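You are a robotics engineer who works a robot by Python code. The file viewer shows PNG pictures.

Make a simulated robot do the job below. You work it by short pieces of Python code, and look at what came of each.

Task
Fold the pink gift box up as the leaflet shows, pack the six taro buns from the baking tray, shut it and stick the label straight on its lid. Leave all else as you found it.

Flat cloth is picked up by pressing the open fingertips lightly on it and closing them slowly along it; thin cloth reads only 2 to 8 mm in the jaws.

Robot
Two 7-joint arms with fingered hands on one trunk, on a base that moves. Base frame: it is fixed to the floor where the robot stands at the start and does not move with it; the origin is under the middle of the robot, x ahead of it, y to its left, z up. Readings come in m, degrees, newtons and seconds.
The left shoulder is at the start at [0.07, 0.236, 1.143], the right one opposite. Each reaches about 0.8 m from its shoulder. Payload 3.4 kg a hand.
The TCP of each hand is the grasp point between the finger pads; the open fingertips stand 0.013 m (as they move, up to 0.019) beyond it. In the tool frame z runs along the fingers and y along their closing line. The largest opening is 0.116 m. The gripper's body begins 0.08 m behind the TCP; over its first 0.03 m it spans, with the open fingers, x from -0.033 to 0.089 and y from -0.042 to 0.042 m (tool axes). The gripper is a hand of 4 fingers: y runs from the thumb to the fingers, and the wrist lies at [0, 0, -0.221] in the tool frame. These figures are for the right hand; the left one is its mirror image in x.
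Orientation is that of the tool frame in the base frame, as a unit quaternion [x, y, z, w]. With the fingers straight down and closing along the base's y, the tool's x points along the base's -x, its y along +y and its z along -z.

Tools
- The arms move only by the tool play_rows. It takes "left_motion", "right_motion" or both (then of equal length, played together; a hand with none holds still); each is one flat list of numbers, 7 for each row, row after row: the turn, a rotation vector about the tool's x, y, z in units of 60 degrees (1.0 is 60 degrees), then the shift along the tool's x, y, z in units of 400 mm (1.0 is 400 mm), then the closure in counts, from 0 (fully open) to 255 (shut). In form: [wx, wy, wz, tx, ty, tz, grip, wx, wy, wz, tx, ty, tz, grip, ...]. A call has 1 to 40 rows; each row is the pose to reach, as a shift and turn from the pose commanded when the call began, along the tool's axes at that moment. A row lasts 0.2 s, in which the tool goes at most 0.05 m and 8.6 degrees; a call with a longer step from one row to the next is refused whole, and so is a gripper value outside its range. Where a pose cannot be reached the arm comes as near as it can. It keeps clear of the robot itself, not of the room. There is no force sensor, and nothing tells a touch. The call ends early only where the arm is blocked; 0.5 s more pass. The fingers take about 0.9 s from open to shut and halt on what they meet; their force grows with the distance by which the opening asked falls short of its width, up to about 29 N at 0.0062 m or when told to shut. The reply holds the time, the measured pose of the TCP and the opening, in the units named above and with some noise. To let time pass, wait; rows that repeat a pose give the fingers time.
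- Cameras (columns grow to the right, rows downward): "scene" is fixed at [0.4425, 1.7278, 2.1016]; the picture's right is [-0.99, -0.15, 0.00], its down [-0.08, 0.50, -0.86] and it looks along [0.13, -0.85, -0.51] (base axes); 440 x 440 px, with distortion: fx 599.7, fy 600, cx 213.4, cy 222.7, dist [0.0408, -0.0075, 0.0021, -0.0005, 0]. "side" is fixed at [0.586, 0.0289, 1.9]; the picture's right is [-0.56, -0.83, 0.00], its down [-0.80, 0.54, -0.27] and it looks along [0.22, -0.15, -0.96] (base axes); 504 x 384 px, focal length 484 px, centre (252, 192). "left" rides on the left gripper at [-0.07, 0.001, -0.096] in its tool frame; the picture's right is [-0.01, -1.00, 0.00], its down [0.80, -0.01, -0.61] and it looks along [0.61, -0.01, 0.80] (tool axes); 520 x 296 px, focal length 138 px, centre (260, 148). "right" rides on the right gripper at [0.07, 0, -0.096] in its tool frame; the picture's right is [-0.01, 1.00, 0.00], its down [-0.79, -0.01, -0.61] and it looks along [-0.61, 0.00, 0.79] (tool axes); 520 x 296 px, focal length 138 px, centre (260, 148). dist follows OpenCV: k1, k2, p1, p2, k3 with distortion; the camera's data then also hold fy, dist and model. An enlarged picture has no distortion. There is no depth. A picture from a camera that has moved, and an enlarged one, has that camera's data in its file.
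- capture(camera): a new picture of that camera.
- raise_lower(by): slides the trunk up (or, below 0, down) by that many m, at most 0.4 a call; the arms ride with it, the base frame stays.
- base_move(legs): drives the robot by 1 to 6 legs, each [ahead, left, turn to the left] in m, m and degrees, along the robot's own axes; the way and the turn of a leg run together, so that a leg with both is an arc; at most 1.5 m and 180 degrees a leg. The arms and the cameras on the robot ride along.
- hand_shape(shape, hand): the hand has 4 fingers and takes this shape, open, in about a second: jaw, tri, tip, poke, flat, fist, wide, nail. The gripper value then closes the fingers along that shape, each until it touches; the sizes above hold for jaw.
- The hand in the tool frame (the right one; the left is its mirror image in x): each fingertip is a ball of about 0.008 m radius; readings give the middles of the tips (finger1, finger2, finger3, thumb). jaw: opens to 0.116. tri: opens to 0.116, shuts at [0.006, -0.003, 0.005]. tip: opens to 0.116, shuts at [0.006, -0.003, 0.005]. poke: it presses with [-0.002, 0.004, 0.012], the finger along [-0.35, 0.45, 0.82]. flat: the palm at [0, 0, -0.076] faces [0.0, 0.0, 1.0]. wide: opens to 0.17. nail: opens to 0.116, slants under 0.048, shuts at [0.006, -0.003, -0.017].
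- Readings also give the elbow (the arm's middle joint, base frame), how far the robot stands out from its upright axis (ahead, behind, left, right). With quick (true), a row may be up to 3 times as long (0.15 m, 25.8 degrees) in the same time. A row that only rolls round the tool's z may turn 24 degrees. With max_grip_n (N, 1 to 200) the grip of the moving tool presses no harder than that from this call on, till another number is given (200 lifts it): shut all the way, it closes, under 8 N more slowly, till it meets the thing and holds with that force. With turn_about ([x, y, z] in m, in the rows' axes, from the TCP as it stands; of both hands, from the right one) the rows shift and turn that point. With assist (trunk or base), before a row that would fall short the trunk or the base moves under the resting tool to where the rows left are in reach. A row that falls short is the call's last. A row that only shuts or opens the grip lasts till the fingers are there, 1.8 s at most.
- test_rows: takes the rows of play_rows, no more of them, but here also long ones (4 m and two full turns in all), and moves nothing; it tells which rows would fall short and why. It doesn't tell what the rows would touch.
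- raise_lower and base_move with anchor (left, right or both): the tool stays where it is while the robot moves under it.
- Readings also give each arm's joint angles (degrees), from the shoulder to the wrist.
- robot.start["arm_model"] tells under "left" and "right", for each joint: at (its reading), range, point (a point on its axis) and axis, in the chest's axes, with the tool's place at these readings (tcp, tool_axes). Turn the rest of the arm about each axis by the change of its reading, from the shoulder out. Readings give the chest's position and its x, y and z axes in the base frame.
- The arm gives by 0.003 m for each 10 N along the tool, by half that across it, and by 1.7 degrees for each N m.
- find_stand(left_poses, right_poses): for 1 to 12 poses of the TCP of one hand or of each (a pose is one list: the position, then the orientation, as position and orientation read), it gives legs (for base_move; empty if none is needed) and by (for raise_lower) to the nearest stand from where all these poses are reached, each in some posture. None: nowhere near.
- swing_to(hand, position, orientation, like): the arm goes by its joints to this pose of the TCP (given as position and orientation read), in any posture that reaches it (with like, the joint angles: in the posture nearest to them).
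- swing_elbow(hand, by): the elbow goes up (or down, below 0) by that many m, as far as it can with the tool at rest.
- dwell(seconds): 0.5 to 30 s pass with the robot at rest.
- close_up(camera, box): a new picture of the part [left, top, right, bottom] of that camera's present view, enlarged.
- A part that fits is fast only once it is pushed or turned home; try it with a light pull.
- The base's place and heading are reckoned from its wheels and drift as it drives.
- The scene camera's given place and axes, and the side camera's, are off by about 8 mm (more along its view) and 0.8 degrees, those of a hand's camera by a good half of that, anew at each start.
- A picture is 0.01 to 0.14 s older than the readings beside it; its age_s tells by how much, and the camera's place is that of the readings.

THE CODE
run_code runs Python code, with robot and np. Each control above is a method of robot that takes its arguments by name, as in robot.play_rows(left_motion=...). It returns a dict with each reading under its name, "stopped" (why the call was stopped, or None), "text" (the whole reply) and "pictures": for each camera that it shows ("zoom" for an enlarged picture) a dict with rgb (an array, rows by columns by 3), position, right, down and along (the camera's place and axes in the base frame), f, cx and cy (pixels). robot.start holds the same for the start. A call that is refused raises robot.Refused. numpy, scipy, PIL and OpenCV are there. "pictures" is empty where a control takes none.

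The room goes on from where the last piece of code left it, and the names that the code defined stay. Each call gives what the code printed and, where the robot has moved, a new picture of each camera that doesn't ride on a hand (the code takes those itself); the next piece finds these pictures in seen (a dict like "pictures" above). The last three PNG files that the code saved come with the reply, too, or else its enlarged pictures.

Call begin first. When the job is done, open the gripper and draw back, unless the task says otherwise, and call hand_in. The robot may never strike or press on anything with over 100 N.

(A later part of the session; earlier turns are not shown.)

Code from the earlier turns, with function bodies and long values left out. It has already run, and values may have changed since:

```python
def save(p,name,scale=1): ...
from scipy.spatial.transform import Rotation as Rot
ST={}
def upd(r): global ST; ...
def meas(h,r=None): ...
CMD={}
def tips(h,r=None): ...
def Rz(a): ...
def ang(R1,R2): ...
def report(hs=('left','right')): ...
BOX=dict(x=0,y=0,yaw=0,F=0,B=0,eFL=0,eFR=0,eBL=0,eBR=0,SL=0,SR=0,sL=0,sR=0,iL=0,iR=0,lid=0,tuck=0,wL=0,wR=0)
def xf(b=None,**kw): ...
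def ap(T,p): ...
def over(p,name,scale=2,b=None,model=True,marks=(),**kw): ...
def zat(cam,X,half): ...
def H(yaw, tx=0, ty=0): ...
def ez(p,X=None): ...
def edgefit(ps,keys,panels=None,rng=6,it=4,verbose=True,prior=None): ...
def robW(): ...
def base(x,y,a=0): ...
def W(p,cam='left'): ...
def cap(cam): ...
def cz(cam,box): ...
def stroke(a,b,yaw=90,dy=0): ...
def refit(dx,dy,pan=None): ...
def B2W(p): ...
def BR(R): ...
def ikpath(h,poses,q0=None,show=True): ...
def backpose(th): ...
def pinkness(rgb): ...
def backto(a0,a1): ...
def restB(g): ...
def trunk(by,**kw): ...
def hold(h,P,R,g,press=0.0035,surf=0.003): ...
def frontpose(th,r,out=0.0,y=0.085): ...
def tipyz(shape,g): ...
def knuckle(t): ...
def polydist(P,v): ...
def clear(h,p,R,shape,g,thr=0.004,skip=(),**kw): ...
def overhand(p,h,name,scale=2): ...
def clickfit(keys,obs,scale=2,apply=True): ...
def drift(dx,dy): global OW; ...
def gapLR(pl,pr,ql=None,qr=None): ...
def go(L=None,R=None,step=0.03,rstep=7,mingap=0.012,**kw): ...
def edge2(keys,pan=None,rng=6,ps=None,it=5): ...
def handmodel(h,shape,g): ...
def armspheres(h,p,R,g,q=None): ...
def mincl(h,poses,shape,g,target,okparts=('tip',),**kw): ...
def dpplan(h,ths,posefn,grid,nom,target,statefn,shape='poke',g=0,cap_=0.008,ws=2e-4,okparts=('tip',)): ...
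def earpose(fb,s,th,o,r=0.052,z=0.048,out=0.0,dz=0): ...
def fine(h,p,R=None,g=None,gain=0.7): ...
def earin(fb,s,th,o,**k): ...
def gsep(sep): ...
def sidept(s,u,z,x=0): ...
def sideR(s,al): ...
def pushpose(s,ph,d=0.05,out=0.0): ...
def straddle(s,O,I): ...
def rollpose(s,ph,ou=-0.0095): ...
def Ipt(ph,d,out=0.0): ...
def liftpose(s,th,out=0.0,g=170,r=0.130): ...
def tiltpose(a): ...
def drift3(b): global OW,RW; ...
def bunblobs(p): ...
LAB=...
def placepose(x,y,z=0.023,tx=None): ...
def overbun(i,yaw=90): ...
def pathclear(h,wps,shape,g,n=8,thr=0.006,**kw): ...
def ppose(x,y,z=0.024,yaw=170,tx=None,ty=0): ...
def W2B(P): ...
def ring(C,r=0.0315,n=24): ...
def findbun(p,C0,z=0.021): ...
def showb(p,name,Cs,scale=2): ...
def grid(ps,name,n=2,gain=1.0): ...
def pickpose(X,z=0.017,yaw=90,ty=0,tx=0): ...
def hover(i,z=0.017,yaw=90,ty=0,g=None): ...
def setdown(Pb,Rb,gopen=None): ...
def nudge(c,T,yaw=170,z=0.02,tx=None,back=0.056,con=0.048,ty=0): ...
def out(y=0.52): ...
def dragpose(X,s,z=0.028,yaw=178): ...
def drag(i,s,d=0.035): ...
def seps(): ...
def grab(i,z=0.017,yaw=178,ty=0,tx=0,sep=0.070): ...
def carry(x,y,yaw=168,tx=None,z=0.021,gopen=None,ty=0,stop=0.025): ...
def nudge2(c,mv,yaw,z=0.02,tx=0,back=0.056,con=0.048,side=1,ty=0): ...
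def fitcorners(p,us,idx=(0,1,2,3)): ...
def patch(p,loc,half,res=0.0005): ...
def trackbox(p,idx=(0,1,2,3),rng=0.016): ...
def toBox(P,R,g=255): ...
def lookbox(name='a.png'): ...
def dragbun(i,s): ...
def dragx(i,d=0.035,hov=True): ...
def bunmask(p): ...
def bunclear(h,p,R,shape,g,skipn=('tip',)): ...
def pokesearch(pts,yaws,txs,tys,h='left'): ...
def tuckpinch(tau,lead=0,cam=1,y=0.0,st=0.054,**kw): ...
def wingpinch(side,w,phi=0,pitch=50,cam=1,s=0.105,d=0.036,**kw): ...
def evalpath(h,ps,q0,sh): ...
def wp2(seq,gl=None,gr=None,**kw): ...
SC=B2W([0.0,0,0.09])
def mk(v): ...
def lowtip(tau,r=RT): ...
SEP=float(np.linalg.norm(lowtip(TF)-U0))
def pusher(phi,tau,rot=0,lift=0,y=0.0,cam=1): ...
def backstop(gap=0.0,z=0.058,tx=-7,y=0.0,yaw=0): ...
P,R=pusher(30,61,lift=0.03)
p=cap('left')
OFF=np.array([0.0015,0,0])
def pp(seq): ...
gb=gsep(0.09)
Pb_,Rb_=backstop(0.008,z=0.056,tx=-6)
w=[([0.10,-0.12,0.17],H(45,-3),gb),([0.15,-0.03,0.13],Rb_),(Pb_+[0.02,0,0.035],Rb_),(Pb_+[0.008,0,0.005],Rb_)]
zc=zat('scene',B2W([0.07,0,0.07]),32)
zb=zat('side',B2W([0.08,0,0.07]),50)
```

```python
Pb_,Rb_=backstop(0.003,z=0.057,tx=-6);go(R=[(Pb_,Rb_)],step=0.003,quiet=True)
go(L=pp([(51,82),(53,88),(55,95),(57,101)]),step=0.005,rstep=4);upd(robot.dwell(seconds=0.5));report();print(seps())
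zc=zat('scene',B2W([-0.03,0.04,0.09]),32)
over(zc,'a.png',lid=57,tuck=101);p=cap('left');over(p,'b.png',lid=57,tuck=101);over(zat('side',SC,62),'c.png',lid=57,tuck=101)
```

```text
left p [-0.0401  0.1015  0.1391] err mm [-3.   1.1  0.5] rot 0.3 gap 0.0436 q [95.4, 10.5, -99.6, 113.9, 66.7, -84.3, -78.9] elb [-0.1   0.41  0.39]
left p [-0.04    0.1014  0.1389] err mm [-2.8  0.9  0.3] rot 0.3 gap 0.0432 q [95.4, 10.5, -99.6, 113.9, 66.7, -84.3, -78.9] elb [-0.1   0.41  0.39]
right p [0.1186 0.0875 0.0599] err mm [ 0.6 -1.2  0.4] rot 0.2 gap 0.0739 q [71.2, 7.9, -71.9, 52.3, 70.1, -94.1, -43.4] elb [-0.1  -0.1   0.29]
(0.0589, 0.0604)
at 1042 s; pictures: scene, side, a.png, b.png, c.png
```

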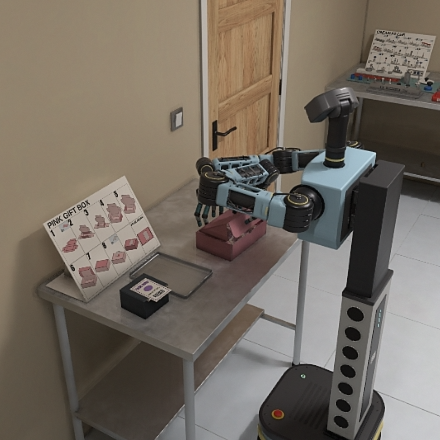

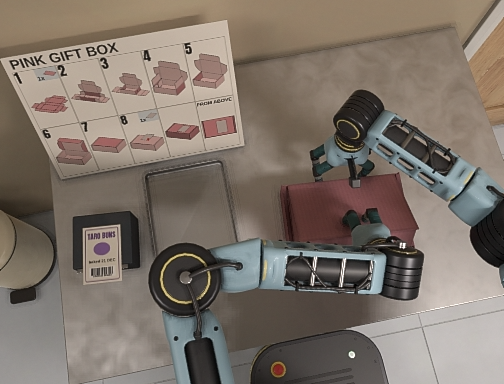

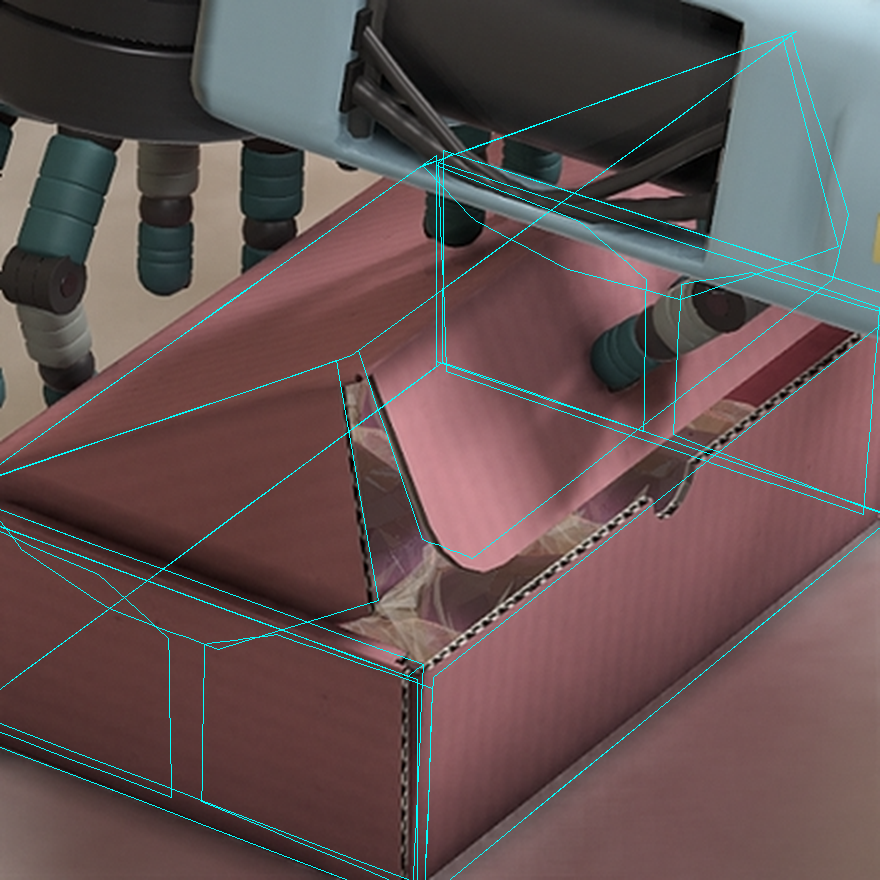

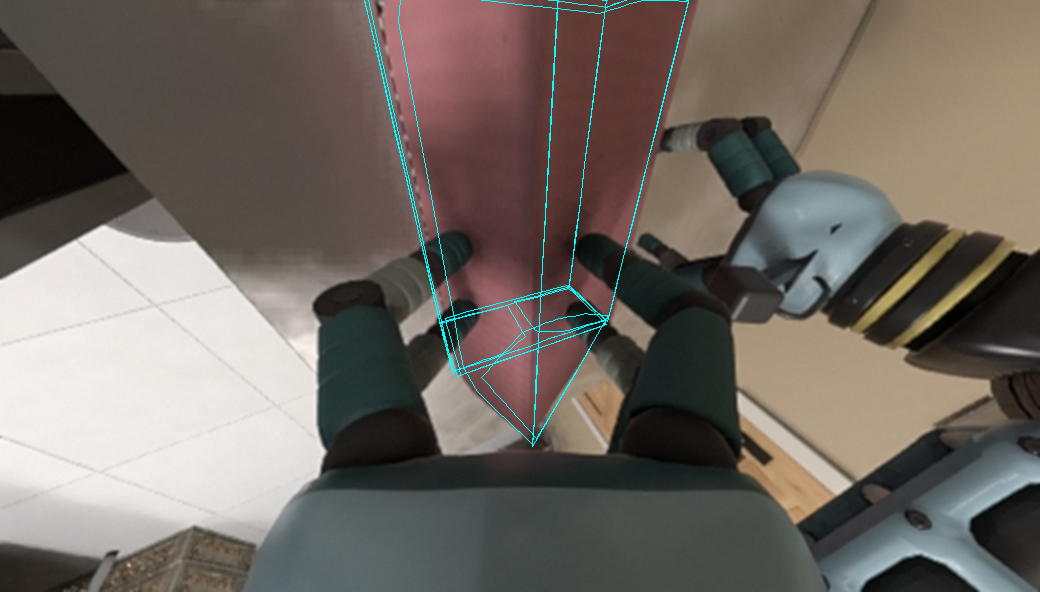

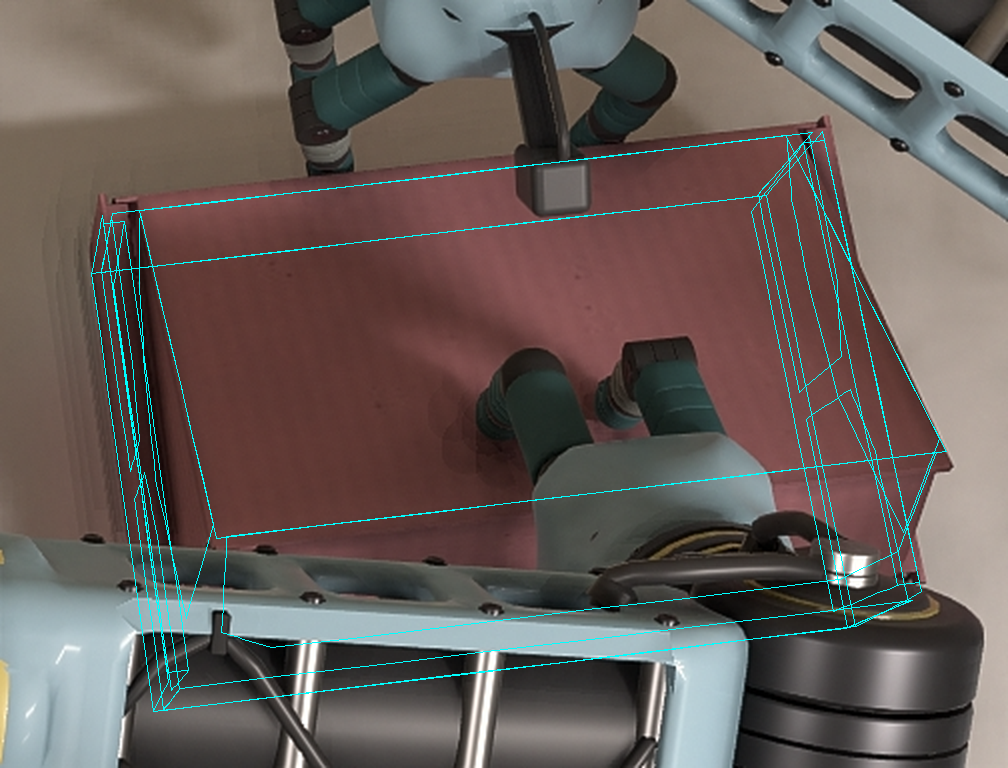

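```python
BOX.update(x=BOX['x']+0.004,lid=61,tuck=94,wL=87,wR=87)
zc=zat('scene',B2W([-0.03,0.06,0.07]),36);zb=zat('side',SC,62)
edgefit([zb,zc],['x','y','yaw','lid','tuck'],panels=['lid','tuck','F','SL','wL'],rng=5,it=5)
over(zc,'a.png')
z=cz('left',[150,0,290,80]);over(z,'b.png',model=False,marks=[B2W([-0.0805,y,0.073]) for y in (0.11,0.09,0.07,0.05)]+[ap(xf()['tuck'],[[0.368,y,0.0015]])[0] for y in (0.09,0.07,0.05)])
def edgegap(**kw):
    E=W2B(ap(xf(**kw)['tuck'],[[0.368,0,0.0015]])[0]);Hh=W2B(ap(xf(**kw)['lid'],[[0.1494,0,0.0015]])[0]);return E.round(4),round(float(np.linalg.norm(E-Hh)),4),Hh.round(4)
print(edgegap(),W2B(ap(xf()['F'],[[-0.078-0.0715,0,0.0015]])[0]))
```

```text
{'x': 0.0139, 'y': 0.0978, 'yaw': -5.1731, 'lid': 61.2702, 'tuck': 96.8963} n [48, 53] med 0.8
(array([-0.0795,  0.    ,  0.0833]), 0.158, array([0.0782, 0.    , 0.073 ])) [-0.0804 -0.      0.073 ]
at 1042 s; pictures: a.png, b.png
```

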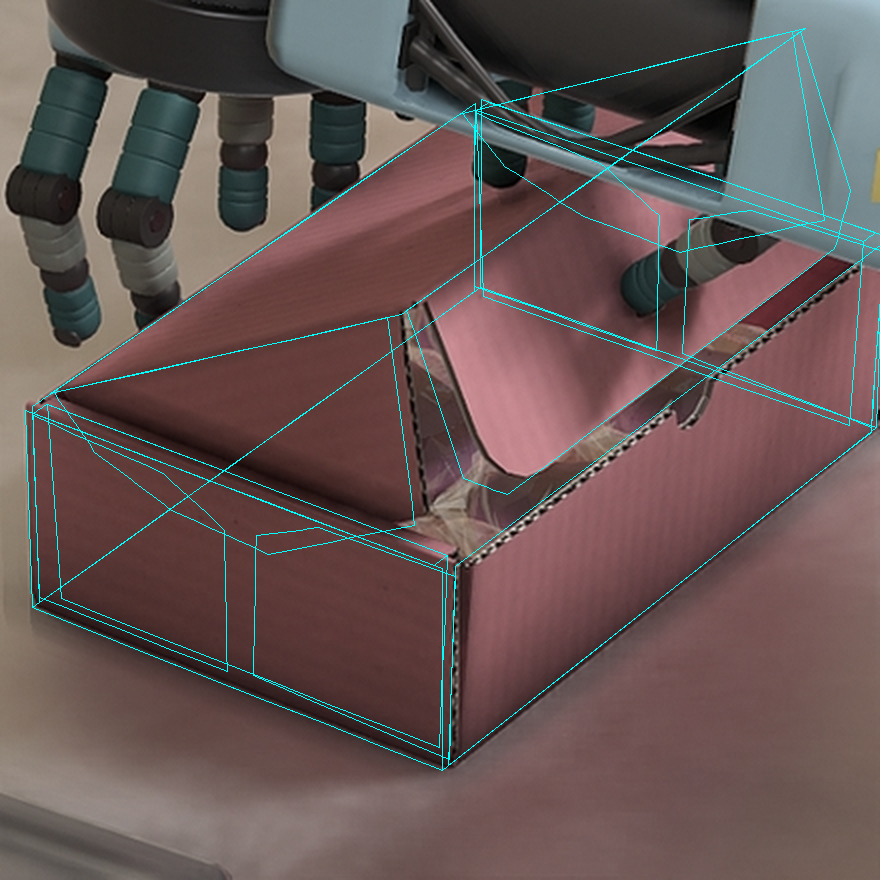

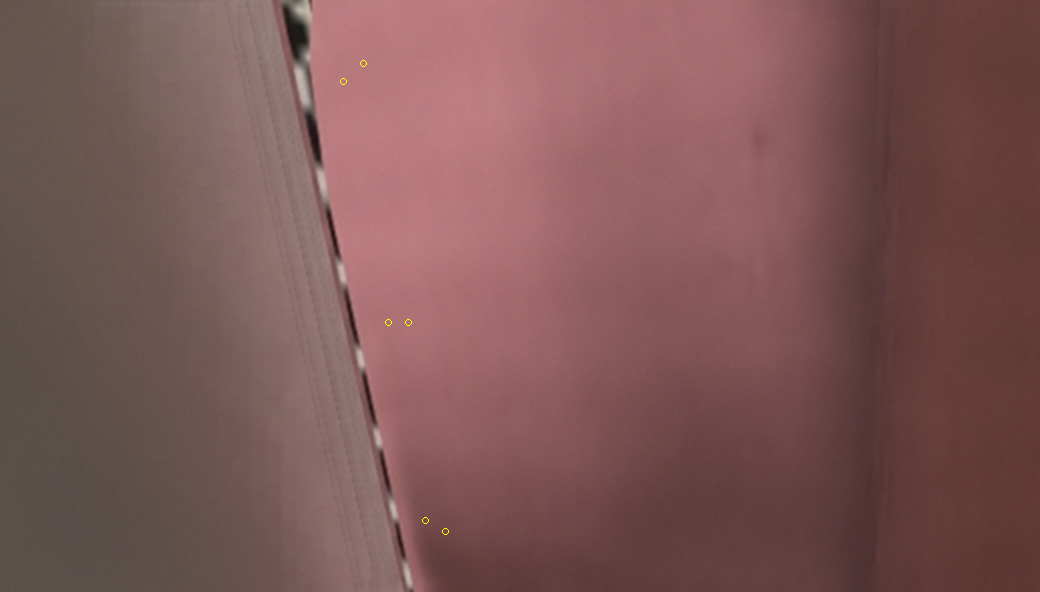

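```python
ex=Rz(BOX['yaw'])@np.array([1.,0,0])
def lookgap():
    zc=zat('scene',B2W([-0.07,0.07,0.08]),20);z=cz('left',[150,0,290,80]);save(zc,'a.png',2);save(z,'b.png',2);save(cap('left'),'c.png',2)
c,R=CMD['left'];go(L=[(c+ex*0.005,R)],step=0.002);lookgap()
```

```text
left p [-0.0343  0.1001  0.1393] err mm [-2.1  0.1  0.7] rot 0.2 gap 0.0435 q [95.4, 10.9, -99.5, 113.2, 66.7, -83.7, -80.0] elb [-0.1   0.41  0.39]
at 1043 s; pictures: scene, side, a.png, b.png, c.png
```

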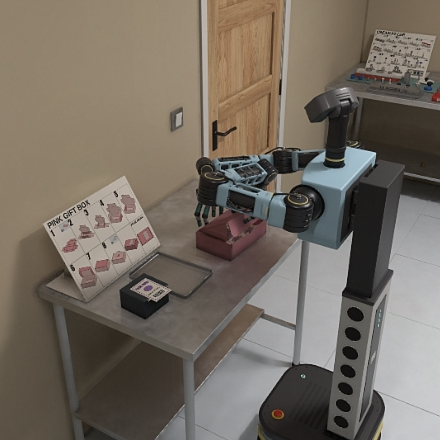

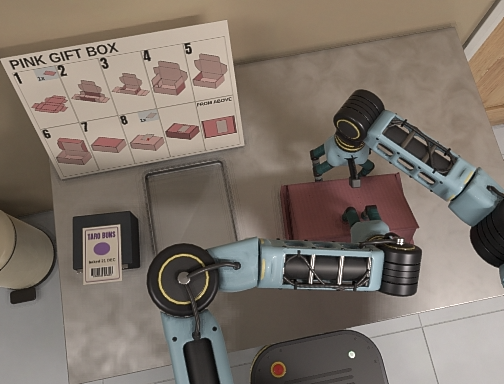

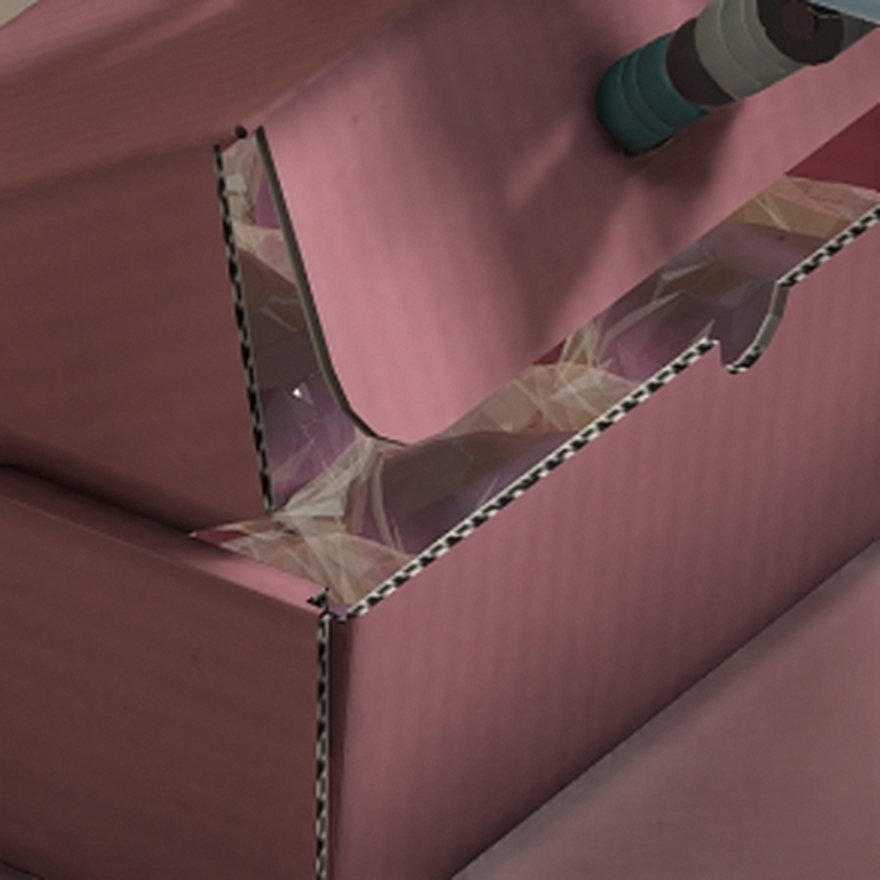

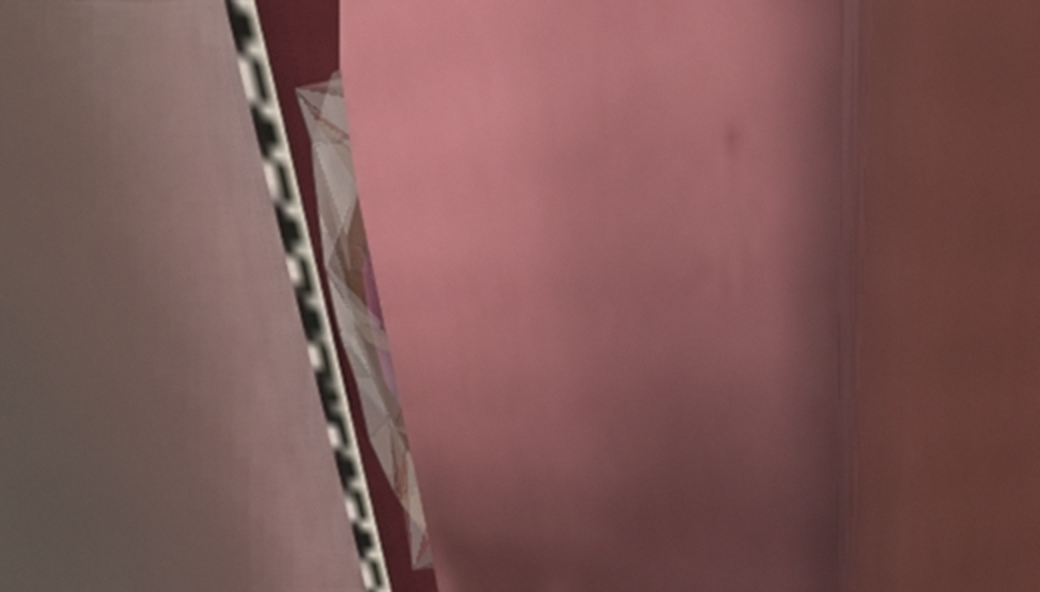

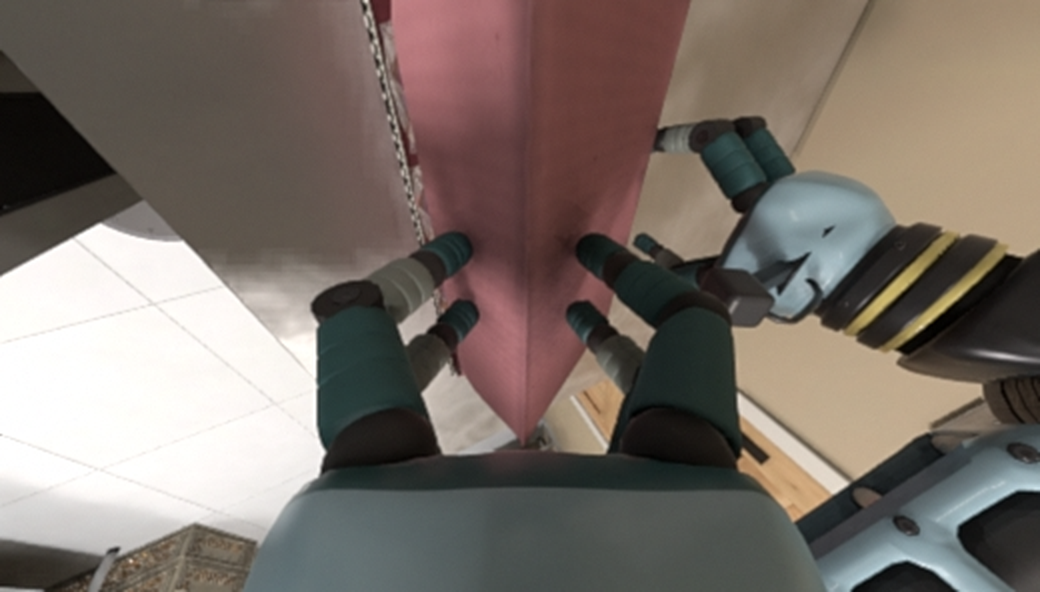

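```python
BOX.update(x=0.013,y=0.0972,yaw=-4.7)
ex=Rz(BOX['yaw'])@np.array([1.,0,0]);ey=Rz(BOX['yaw'])@np.array([0,1.,0]);HG=B2W([0.0785,0,0.073])
def rothinge(a,pose=None):
    c,R=pose or CMD['left'];Q=Rot.from_rotvec(-ey*np.radians(a)).as_matrix();return HG+Q@(c-HG),Q@R
go(L=[rothinge(a) for a in (2.5,5,7.5)],step=0.004);z1=zat('scene',B2W([-0.07,0.05,0.08]),24);p1=cz('left',[150,0,290,80])
go(L=[rothinge(a) for a in (2,4)],step=0.004);z2=zat('scene',B2W([-0.07,0.05,0.08]),24);p2=cz('left',[150,0,290,80])
grid([z1,z2],'a.png',gain=1.3);grid([p1,p2],'b.png',gain=1.2);save(cap('left'),'c.png',2);print([W2B(t) for t in tips('left')])
```

```text
left p [-0.0418  0.1022  0.1213] err mm [-2.1  1.6 -0.6] rot 0.2 gap 0.0428 q [95.8, 8.9, -105.3, 118.1, 56.6, -84.1, -70.5] elb [-0.1   0.4   0.39]
left p [-0.0448  0.1015  0.1117] err mm [-2.1  0.6 -0.9] rot 0.3 gap 0.0434 q [95.0, 7.2, -108.1, 119.5, 50.9, -85.3, -66.1] elb [-0.1   0.39  0.38]
[array([-0.0789,  0.0187,  0.09  ]), array([-0.0799, -0.0198,  0.0907]), array([-0.0306, -0.0188,  0.1254]), array([-0.0316,  0.0179,  0.1249])]
at 1046 s; pictures: scene, side, a.png, b.png, c.png
```

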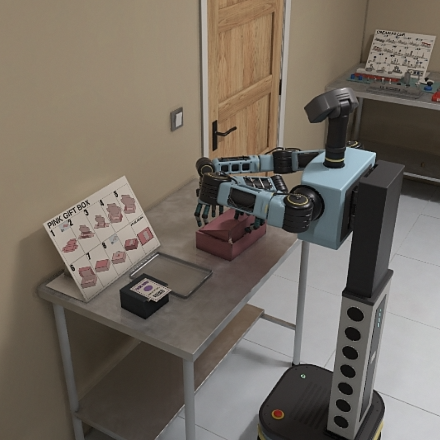

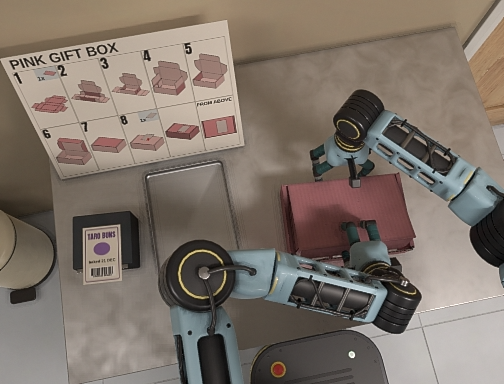

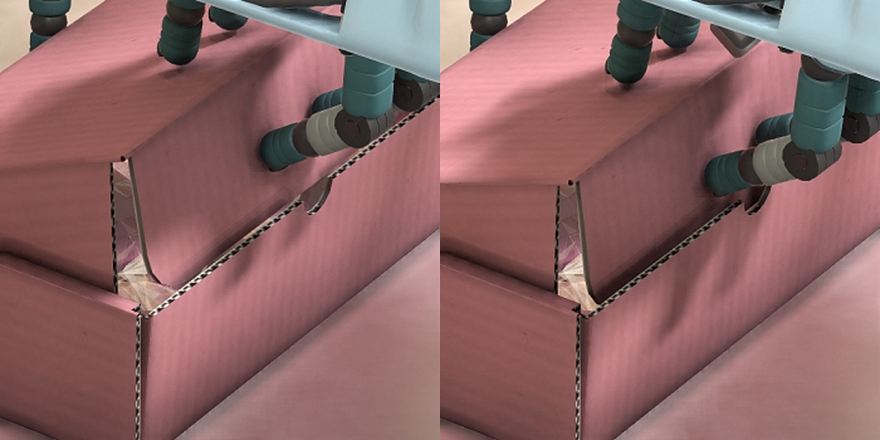

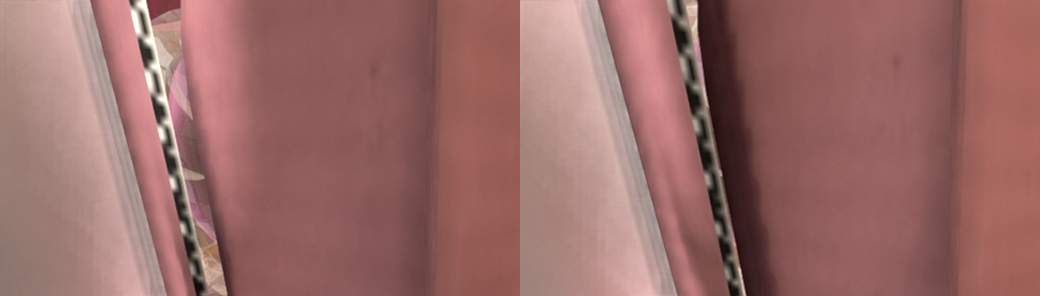

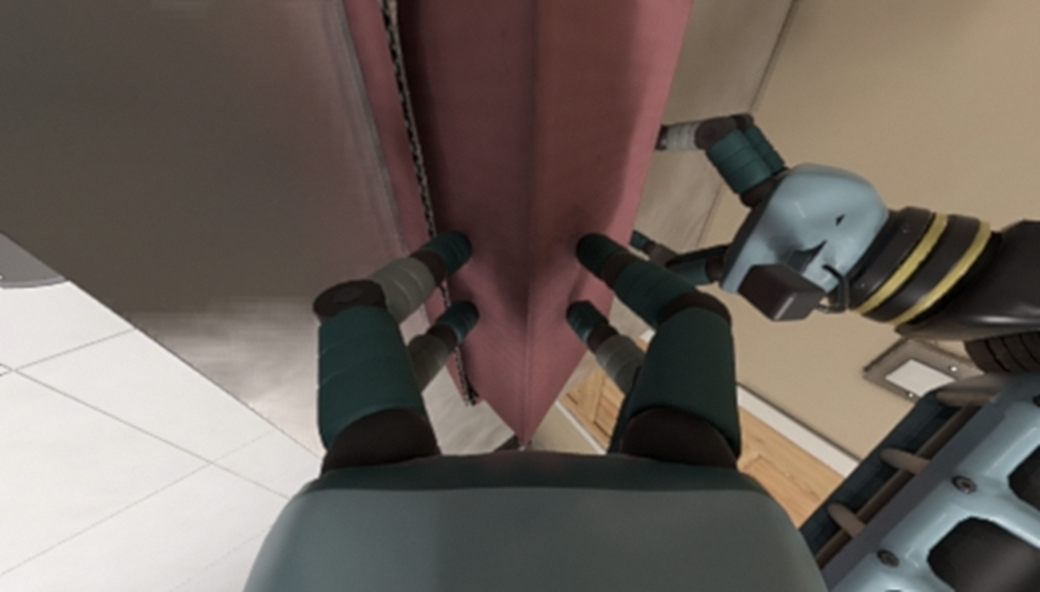

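```python
def rotabout(pose,loc,a):
    c,R=pose;X=c+R@np.array(loc);Q=Rot.from_rotvec(ey*np.radians(a)).as_matrix();return X+Q@(c-X),Q@R
c,R=CMD['left'];sg=np.sign((R@[0,1,0])[2]);UP=[0,sg*SEP/2,0.0045];LO=[0,-sg*SEP/2,0.0045]
p1=rothinge(1.8);p2=rotabout(p1,LO,6)
print(W2B(p2[0]+p2[1]@UP),W2B(p2[0]+p2[1]@LO),p2[1][:,2])
go(L=[p1,p2],step=0.003,rstep=2);z1=zat('scene',B2W([-0.05,0.03,0.08]),28)
seq=[];q=p2
for k in range(4): q=rotabout(rothinge(0.7,q),UP,6);seq.append(q)
go(L=seq,step=0.004,rstep=3);z2=zat('scene',B2W([-0.05,0.03,0.08]),28)
grid([z1,z2],'a.png',gain=1.3);save(cap('left'),'b.png',2);print([W2B(t) for t in tips('left')])
```

```text
[-0.0272 -0.0007  0.1181] [-0.0777 -0.0011  0.0864] [ 0.5307 -0.0406 -0.8466]
left p [-0.0447  0.1     0.1043] err mm [-3.  -0.8 -1.8] rot 0.4 gap 0.0446 q [94.2, 7.8, -107.2, 117.5, 54.3, -83.5, -69.3] elb [-0.1   0.39  0.38]
left p [-0.0487  0.1009  0.1111] err mm [-2.4 -0.3 -0.6] rot 0.3 gap 0.0437 q [91.6, 10.6, -98.5, 105.8, 77.8, -81.8, -88.7] elb [-0.1   0.4   0.37]
[array([-0.0891,  0.0181,  0.1006]), array([-0.0903, -0.0198,  0.1002]), array([-0.0312, -0.0199,  0.1119]), array([-0.0319,  0.0169,  0.1123])]
at 1050 s; pictures: scene, side, a.png, b.png
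```

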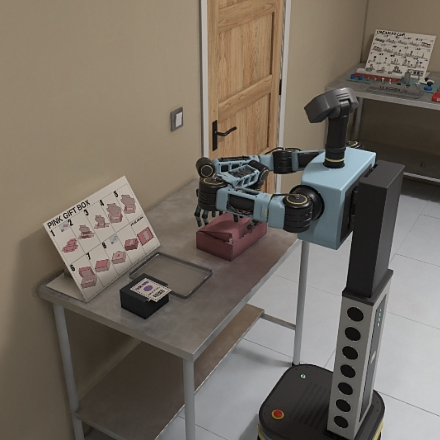

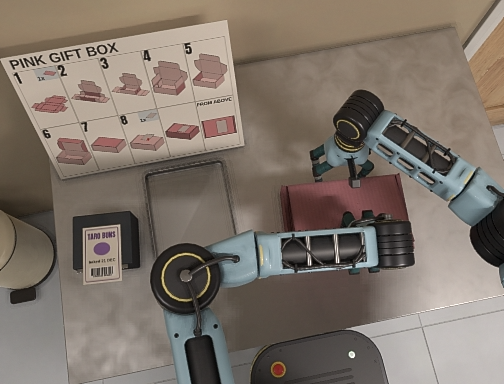

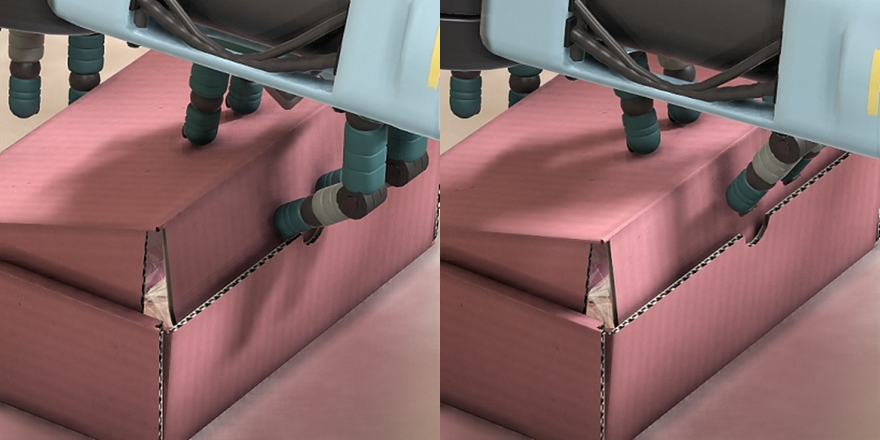

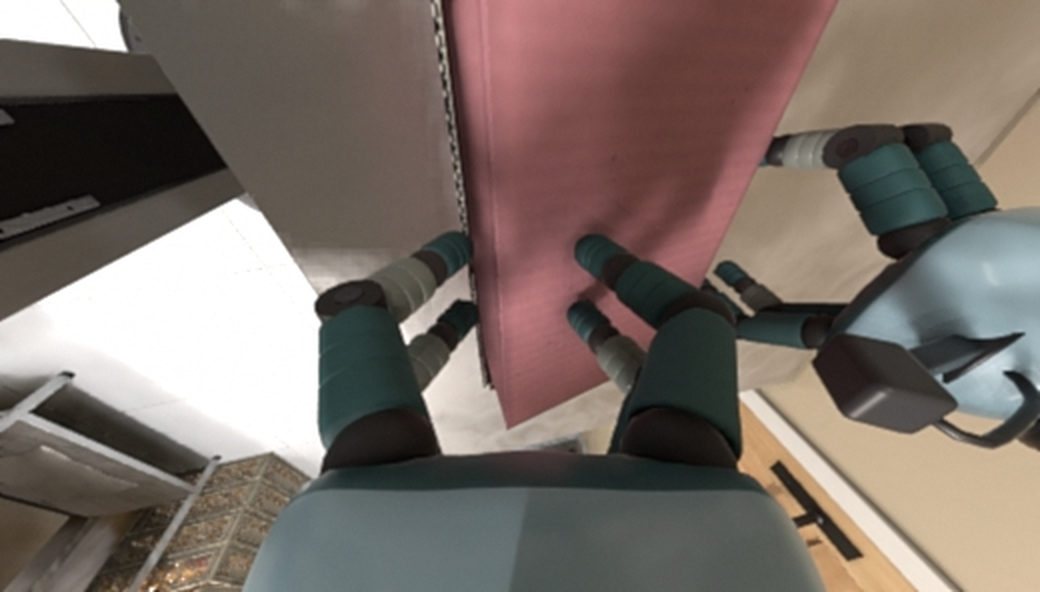

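```python
zs=[];q=CMD['left']
for st in (5,4.5,3.5):
    seq=[]
    for k in range(2): q=rotabout(rothinge(st/2,q),UP,st/2+0.6);seq.append(q)
    go(L=seq,step=0.003,rstep=3,quiet=True);upd(robot.dwell(seconds=0.5));m=meas('left')
    print(W2B(q[0]+q[1]@UP),W2B(m[0]+m[1]@UP),W2B(m[0]+m[1]@LO));zs.append(zat('scene',B2W([-0.04,0.03,0.06]),32))
grid(zs,'a.png',n=3,gain=1.3);save(cap('left'),'b.png',2)
```

```text
[-0.0323 -0.0007  0.1034] [-0.0329 -0.0001  0.1035] [-0.0917 -0.0004  0.093 ]
[-0.0344 -0.0007  0.0946] [-0.0364 -0.0004  0.0958] [-0.0953 -0.0008  0.0864]
[-0.0355 -0.0007  0.0877] [-0.0356 -0.0005  0.0917] [-0.0946 -0.0008  0.083 ]
at 1056 s; pictures: scene, side, a.png, b.png
```

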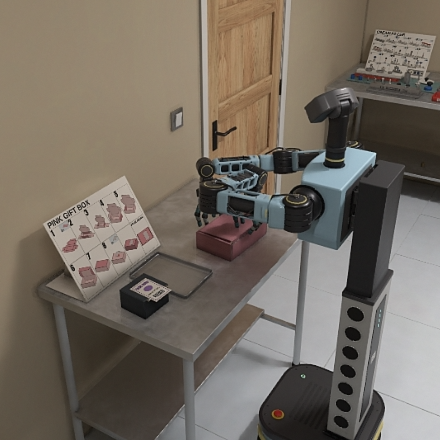

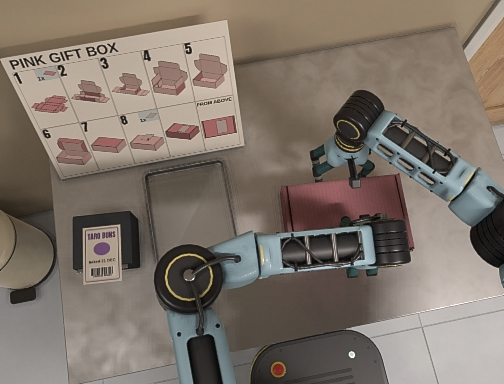

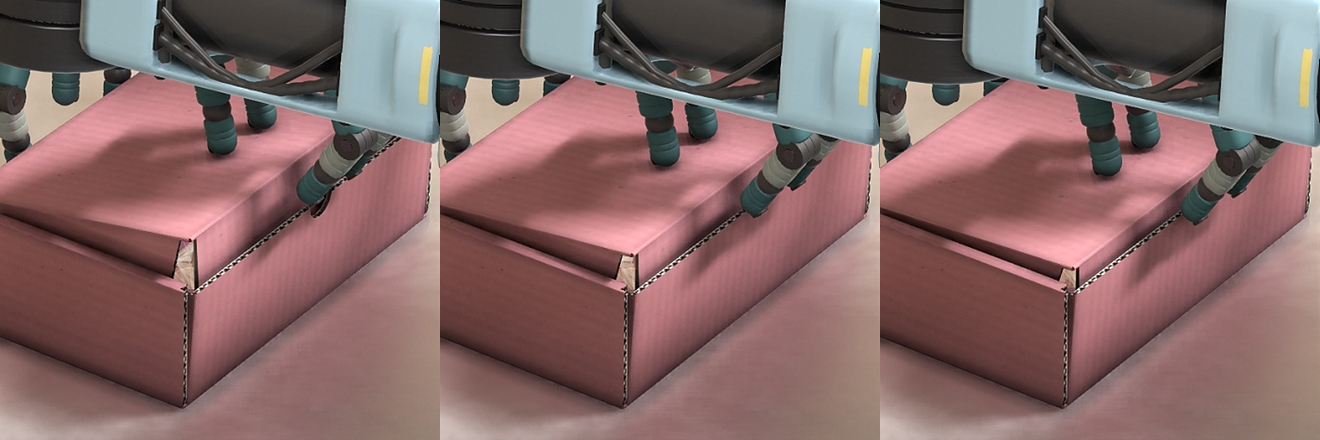

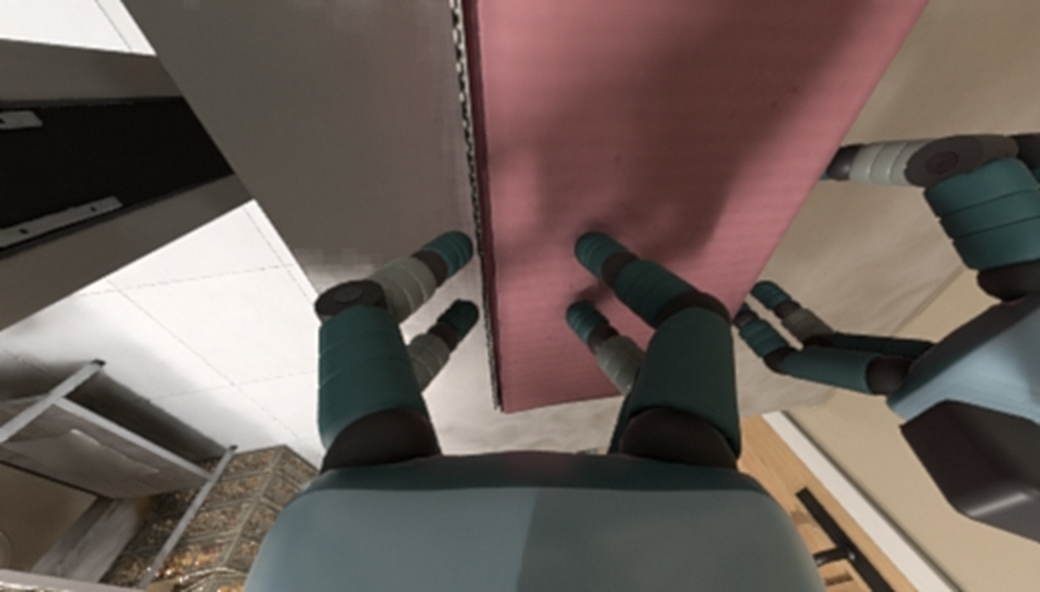

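```python
zs=[]
for k in range(3):
    q=(q[0]+[0,0,-0.002],q[1]);go(L=[q],step=0.002,quiet=True);upd(robot.dwell(seconds=0.7));m=meas('left')
    print(W2B(q[0]+q[1]@UP),W2B(m[0]+m[1]@UP),round(ang(m[1],q[1]),2),np.round(ST['left_joint angles'],1));zs.append(zat('scene',B2W([-0.06,0.09,0.065]),14))
grid(zs,'a.png',n=3,gain=1.3)
```

```text
[-0.0355 -0.0007  0.0857] [-0.0365 -0.0008  0.0873] 0.56 [ 88.7  10.3 -99.8 103.5  78.2 -80.5 -90.5]
[-0.0355 -0.0007  0.0837] [-0.0371 -0.0005  0.0846] 0.37 [  88.8   10.2 -100.6  103.5   78.2  -79.7  -90.4]
[-0.0355 -0.0007  0.0817] [-0.0371 -0.0007  0.0818] 0.57 [  88.6    9.9 -100.8  103.3   78.   -79.7  -90.1]
at 1060 s; pictures: scene, side, a.png
```

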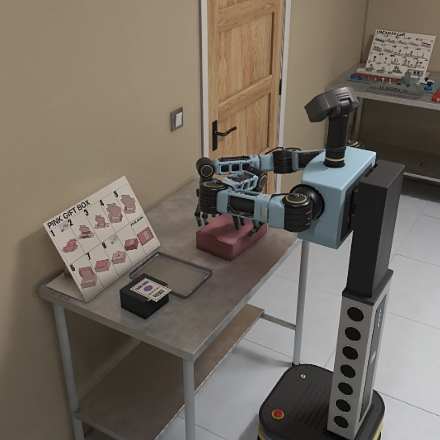

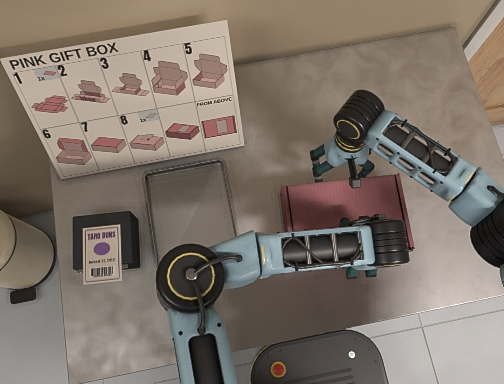

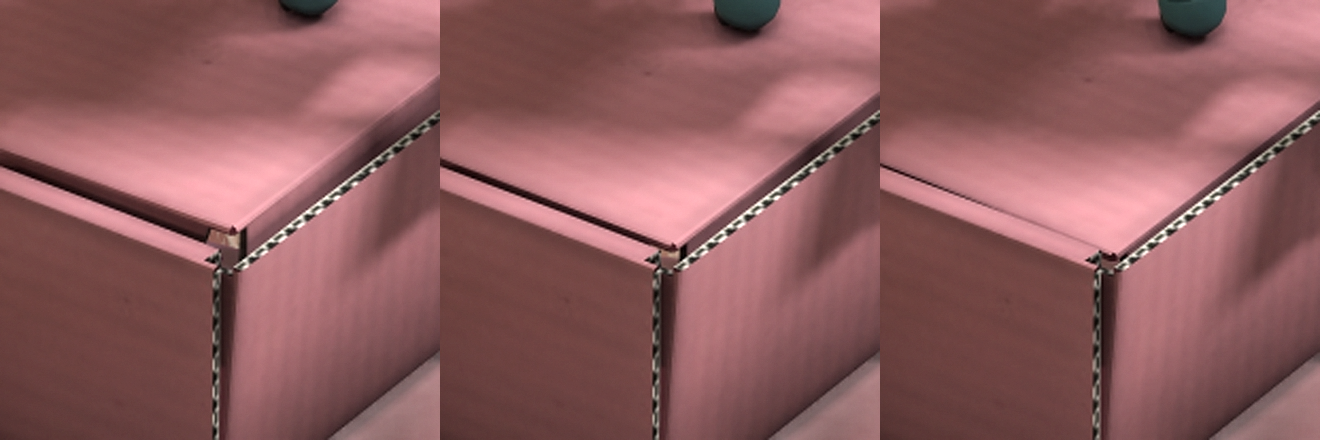

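```python
zs=[]
q=(q[0]+[0,0,-0.0025],q[1]);go(L=[q],step=0.002,quiet=True);upd(robot.dwell(seconds=1.0));m=meas('left');print(W2B(q[0]+q[1]@UP),W2B(m[0]+m[1]@UP));zs.append(zat('scene',B2W([-0.06,0.09,0.065]),14))
go(L=[(q[0]+[0,0,0.02],q[1])],step=0.004,quiet=True);upd(robot.dwell(seconds=1.0));zs.append(zat('scene',B2W([-0.06,0.09,0.065]),14))
upd(robot.dwell(seconds=5.0));zs.append(zat('scene',B2W([-0.06,0.09,0.065]),14))
grid(zs,'a.png',n=3,gain=1.3)
```

```text
[-0.0355 -0.0007  0.0792] [-0.0369 -0.0009  0.0816]
at 1070 s; pictures: scene, side, a.png
```

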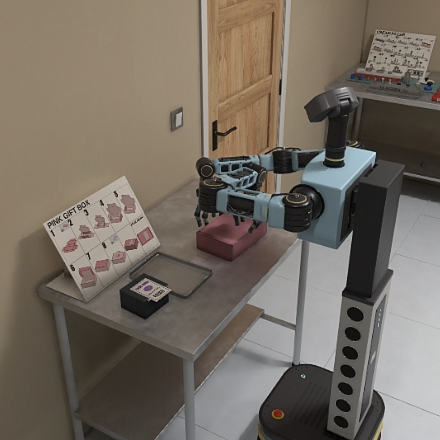

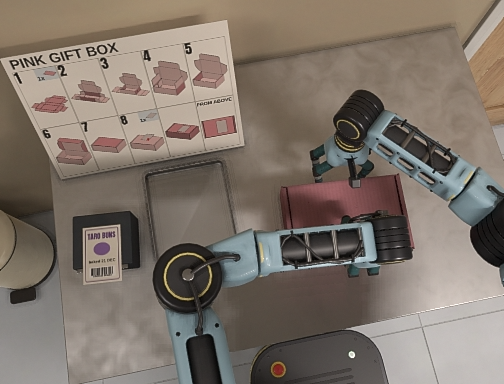

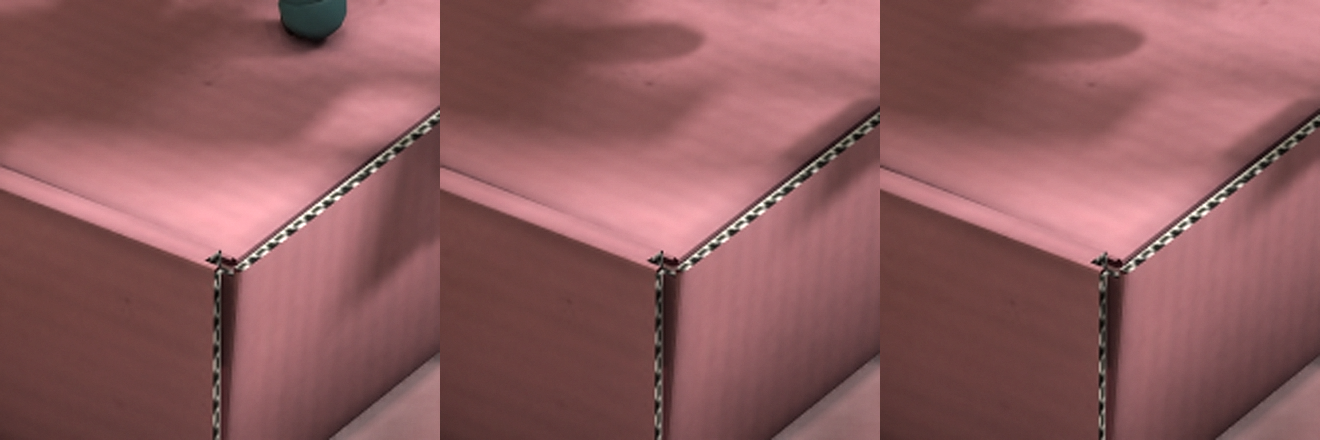

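```python
BOX.update(lid=90.5,tuck=88,wL=88,wR=88)
c,R=CMD['right'];cl,Rl=CMD['left']
go(L=[(cl+[0,0,0.06],Rl),([-0.06,0.25,0.2],H(90,5)),([-0.06,0.36,0.2],H(90,0))],R=[(c+[0.015,0,0.06],R),([0.10,-0.08,0.17],H(20)),([-0.05,-0.2,0.18],H(50))],step=0.035)
zb=zat('side',B2W([0,0,0.073]),52);zc=zat('scene',B2W([0,0,0.05]),42)
over(zb,'a.png');save(zc,'b.png',2)
print(LAB)
zs=zat('scene',[0.02,0.59,0.07],26);save(zs,'c.png',2)
```

```text
left p [-0.0624  0.36    0.2001] err mm [-2.4 -0.   0.1] rot 0.3 gap 0.0418 q [96.3, 63.6, -87.4, 126.0, 97.2, -95.0, -118.4] elb [-0.23  0.61  0.39]
right p [-0.0489 -0.2027  0.1771] err mm [ 1.1 -2.7 -2.9] rot 0.3 gap 0.0744 q [63.2, 84.4, -57.5, 121.3, 90.9, -96.0, -102.7] elb [-0.31 -0.36  0.36]
[(array([0.0893, 0.6222, 0.0775]), [0.0001, 0.0001]), (array([0.0827, 0.5476, 0.0772]), [0.0, 0.0]), (array([-0.0293,  0.5571,  0.077 ]), [0.0001, 0.0001]), (array([-0.0228,  0.6319,  0.0766]), [0.0002, 0.0002])]
at 1073 s; pictures: scene, side, a.png, b.png, c.png
```

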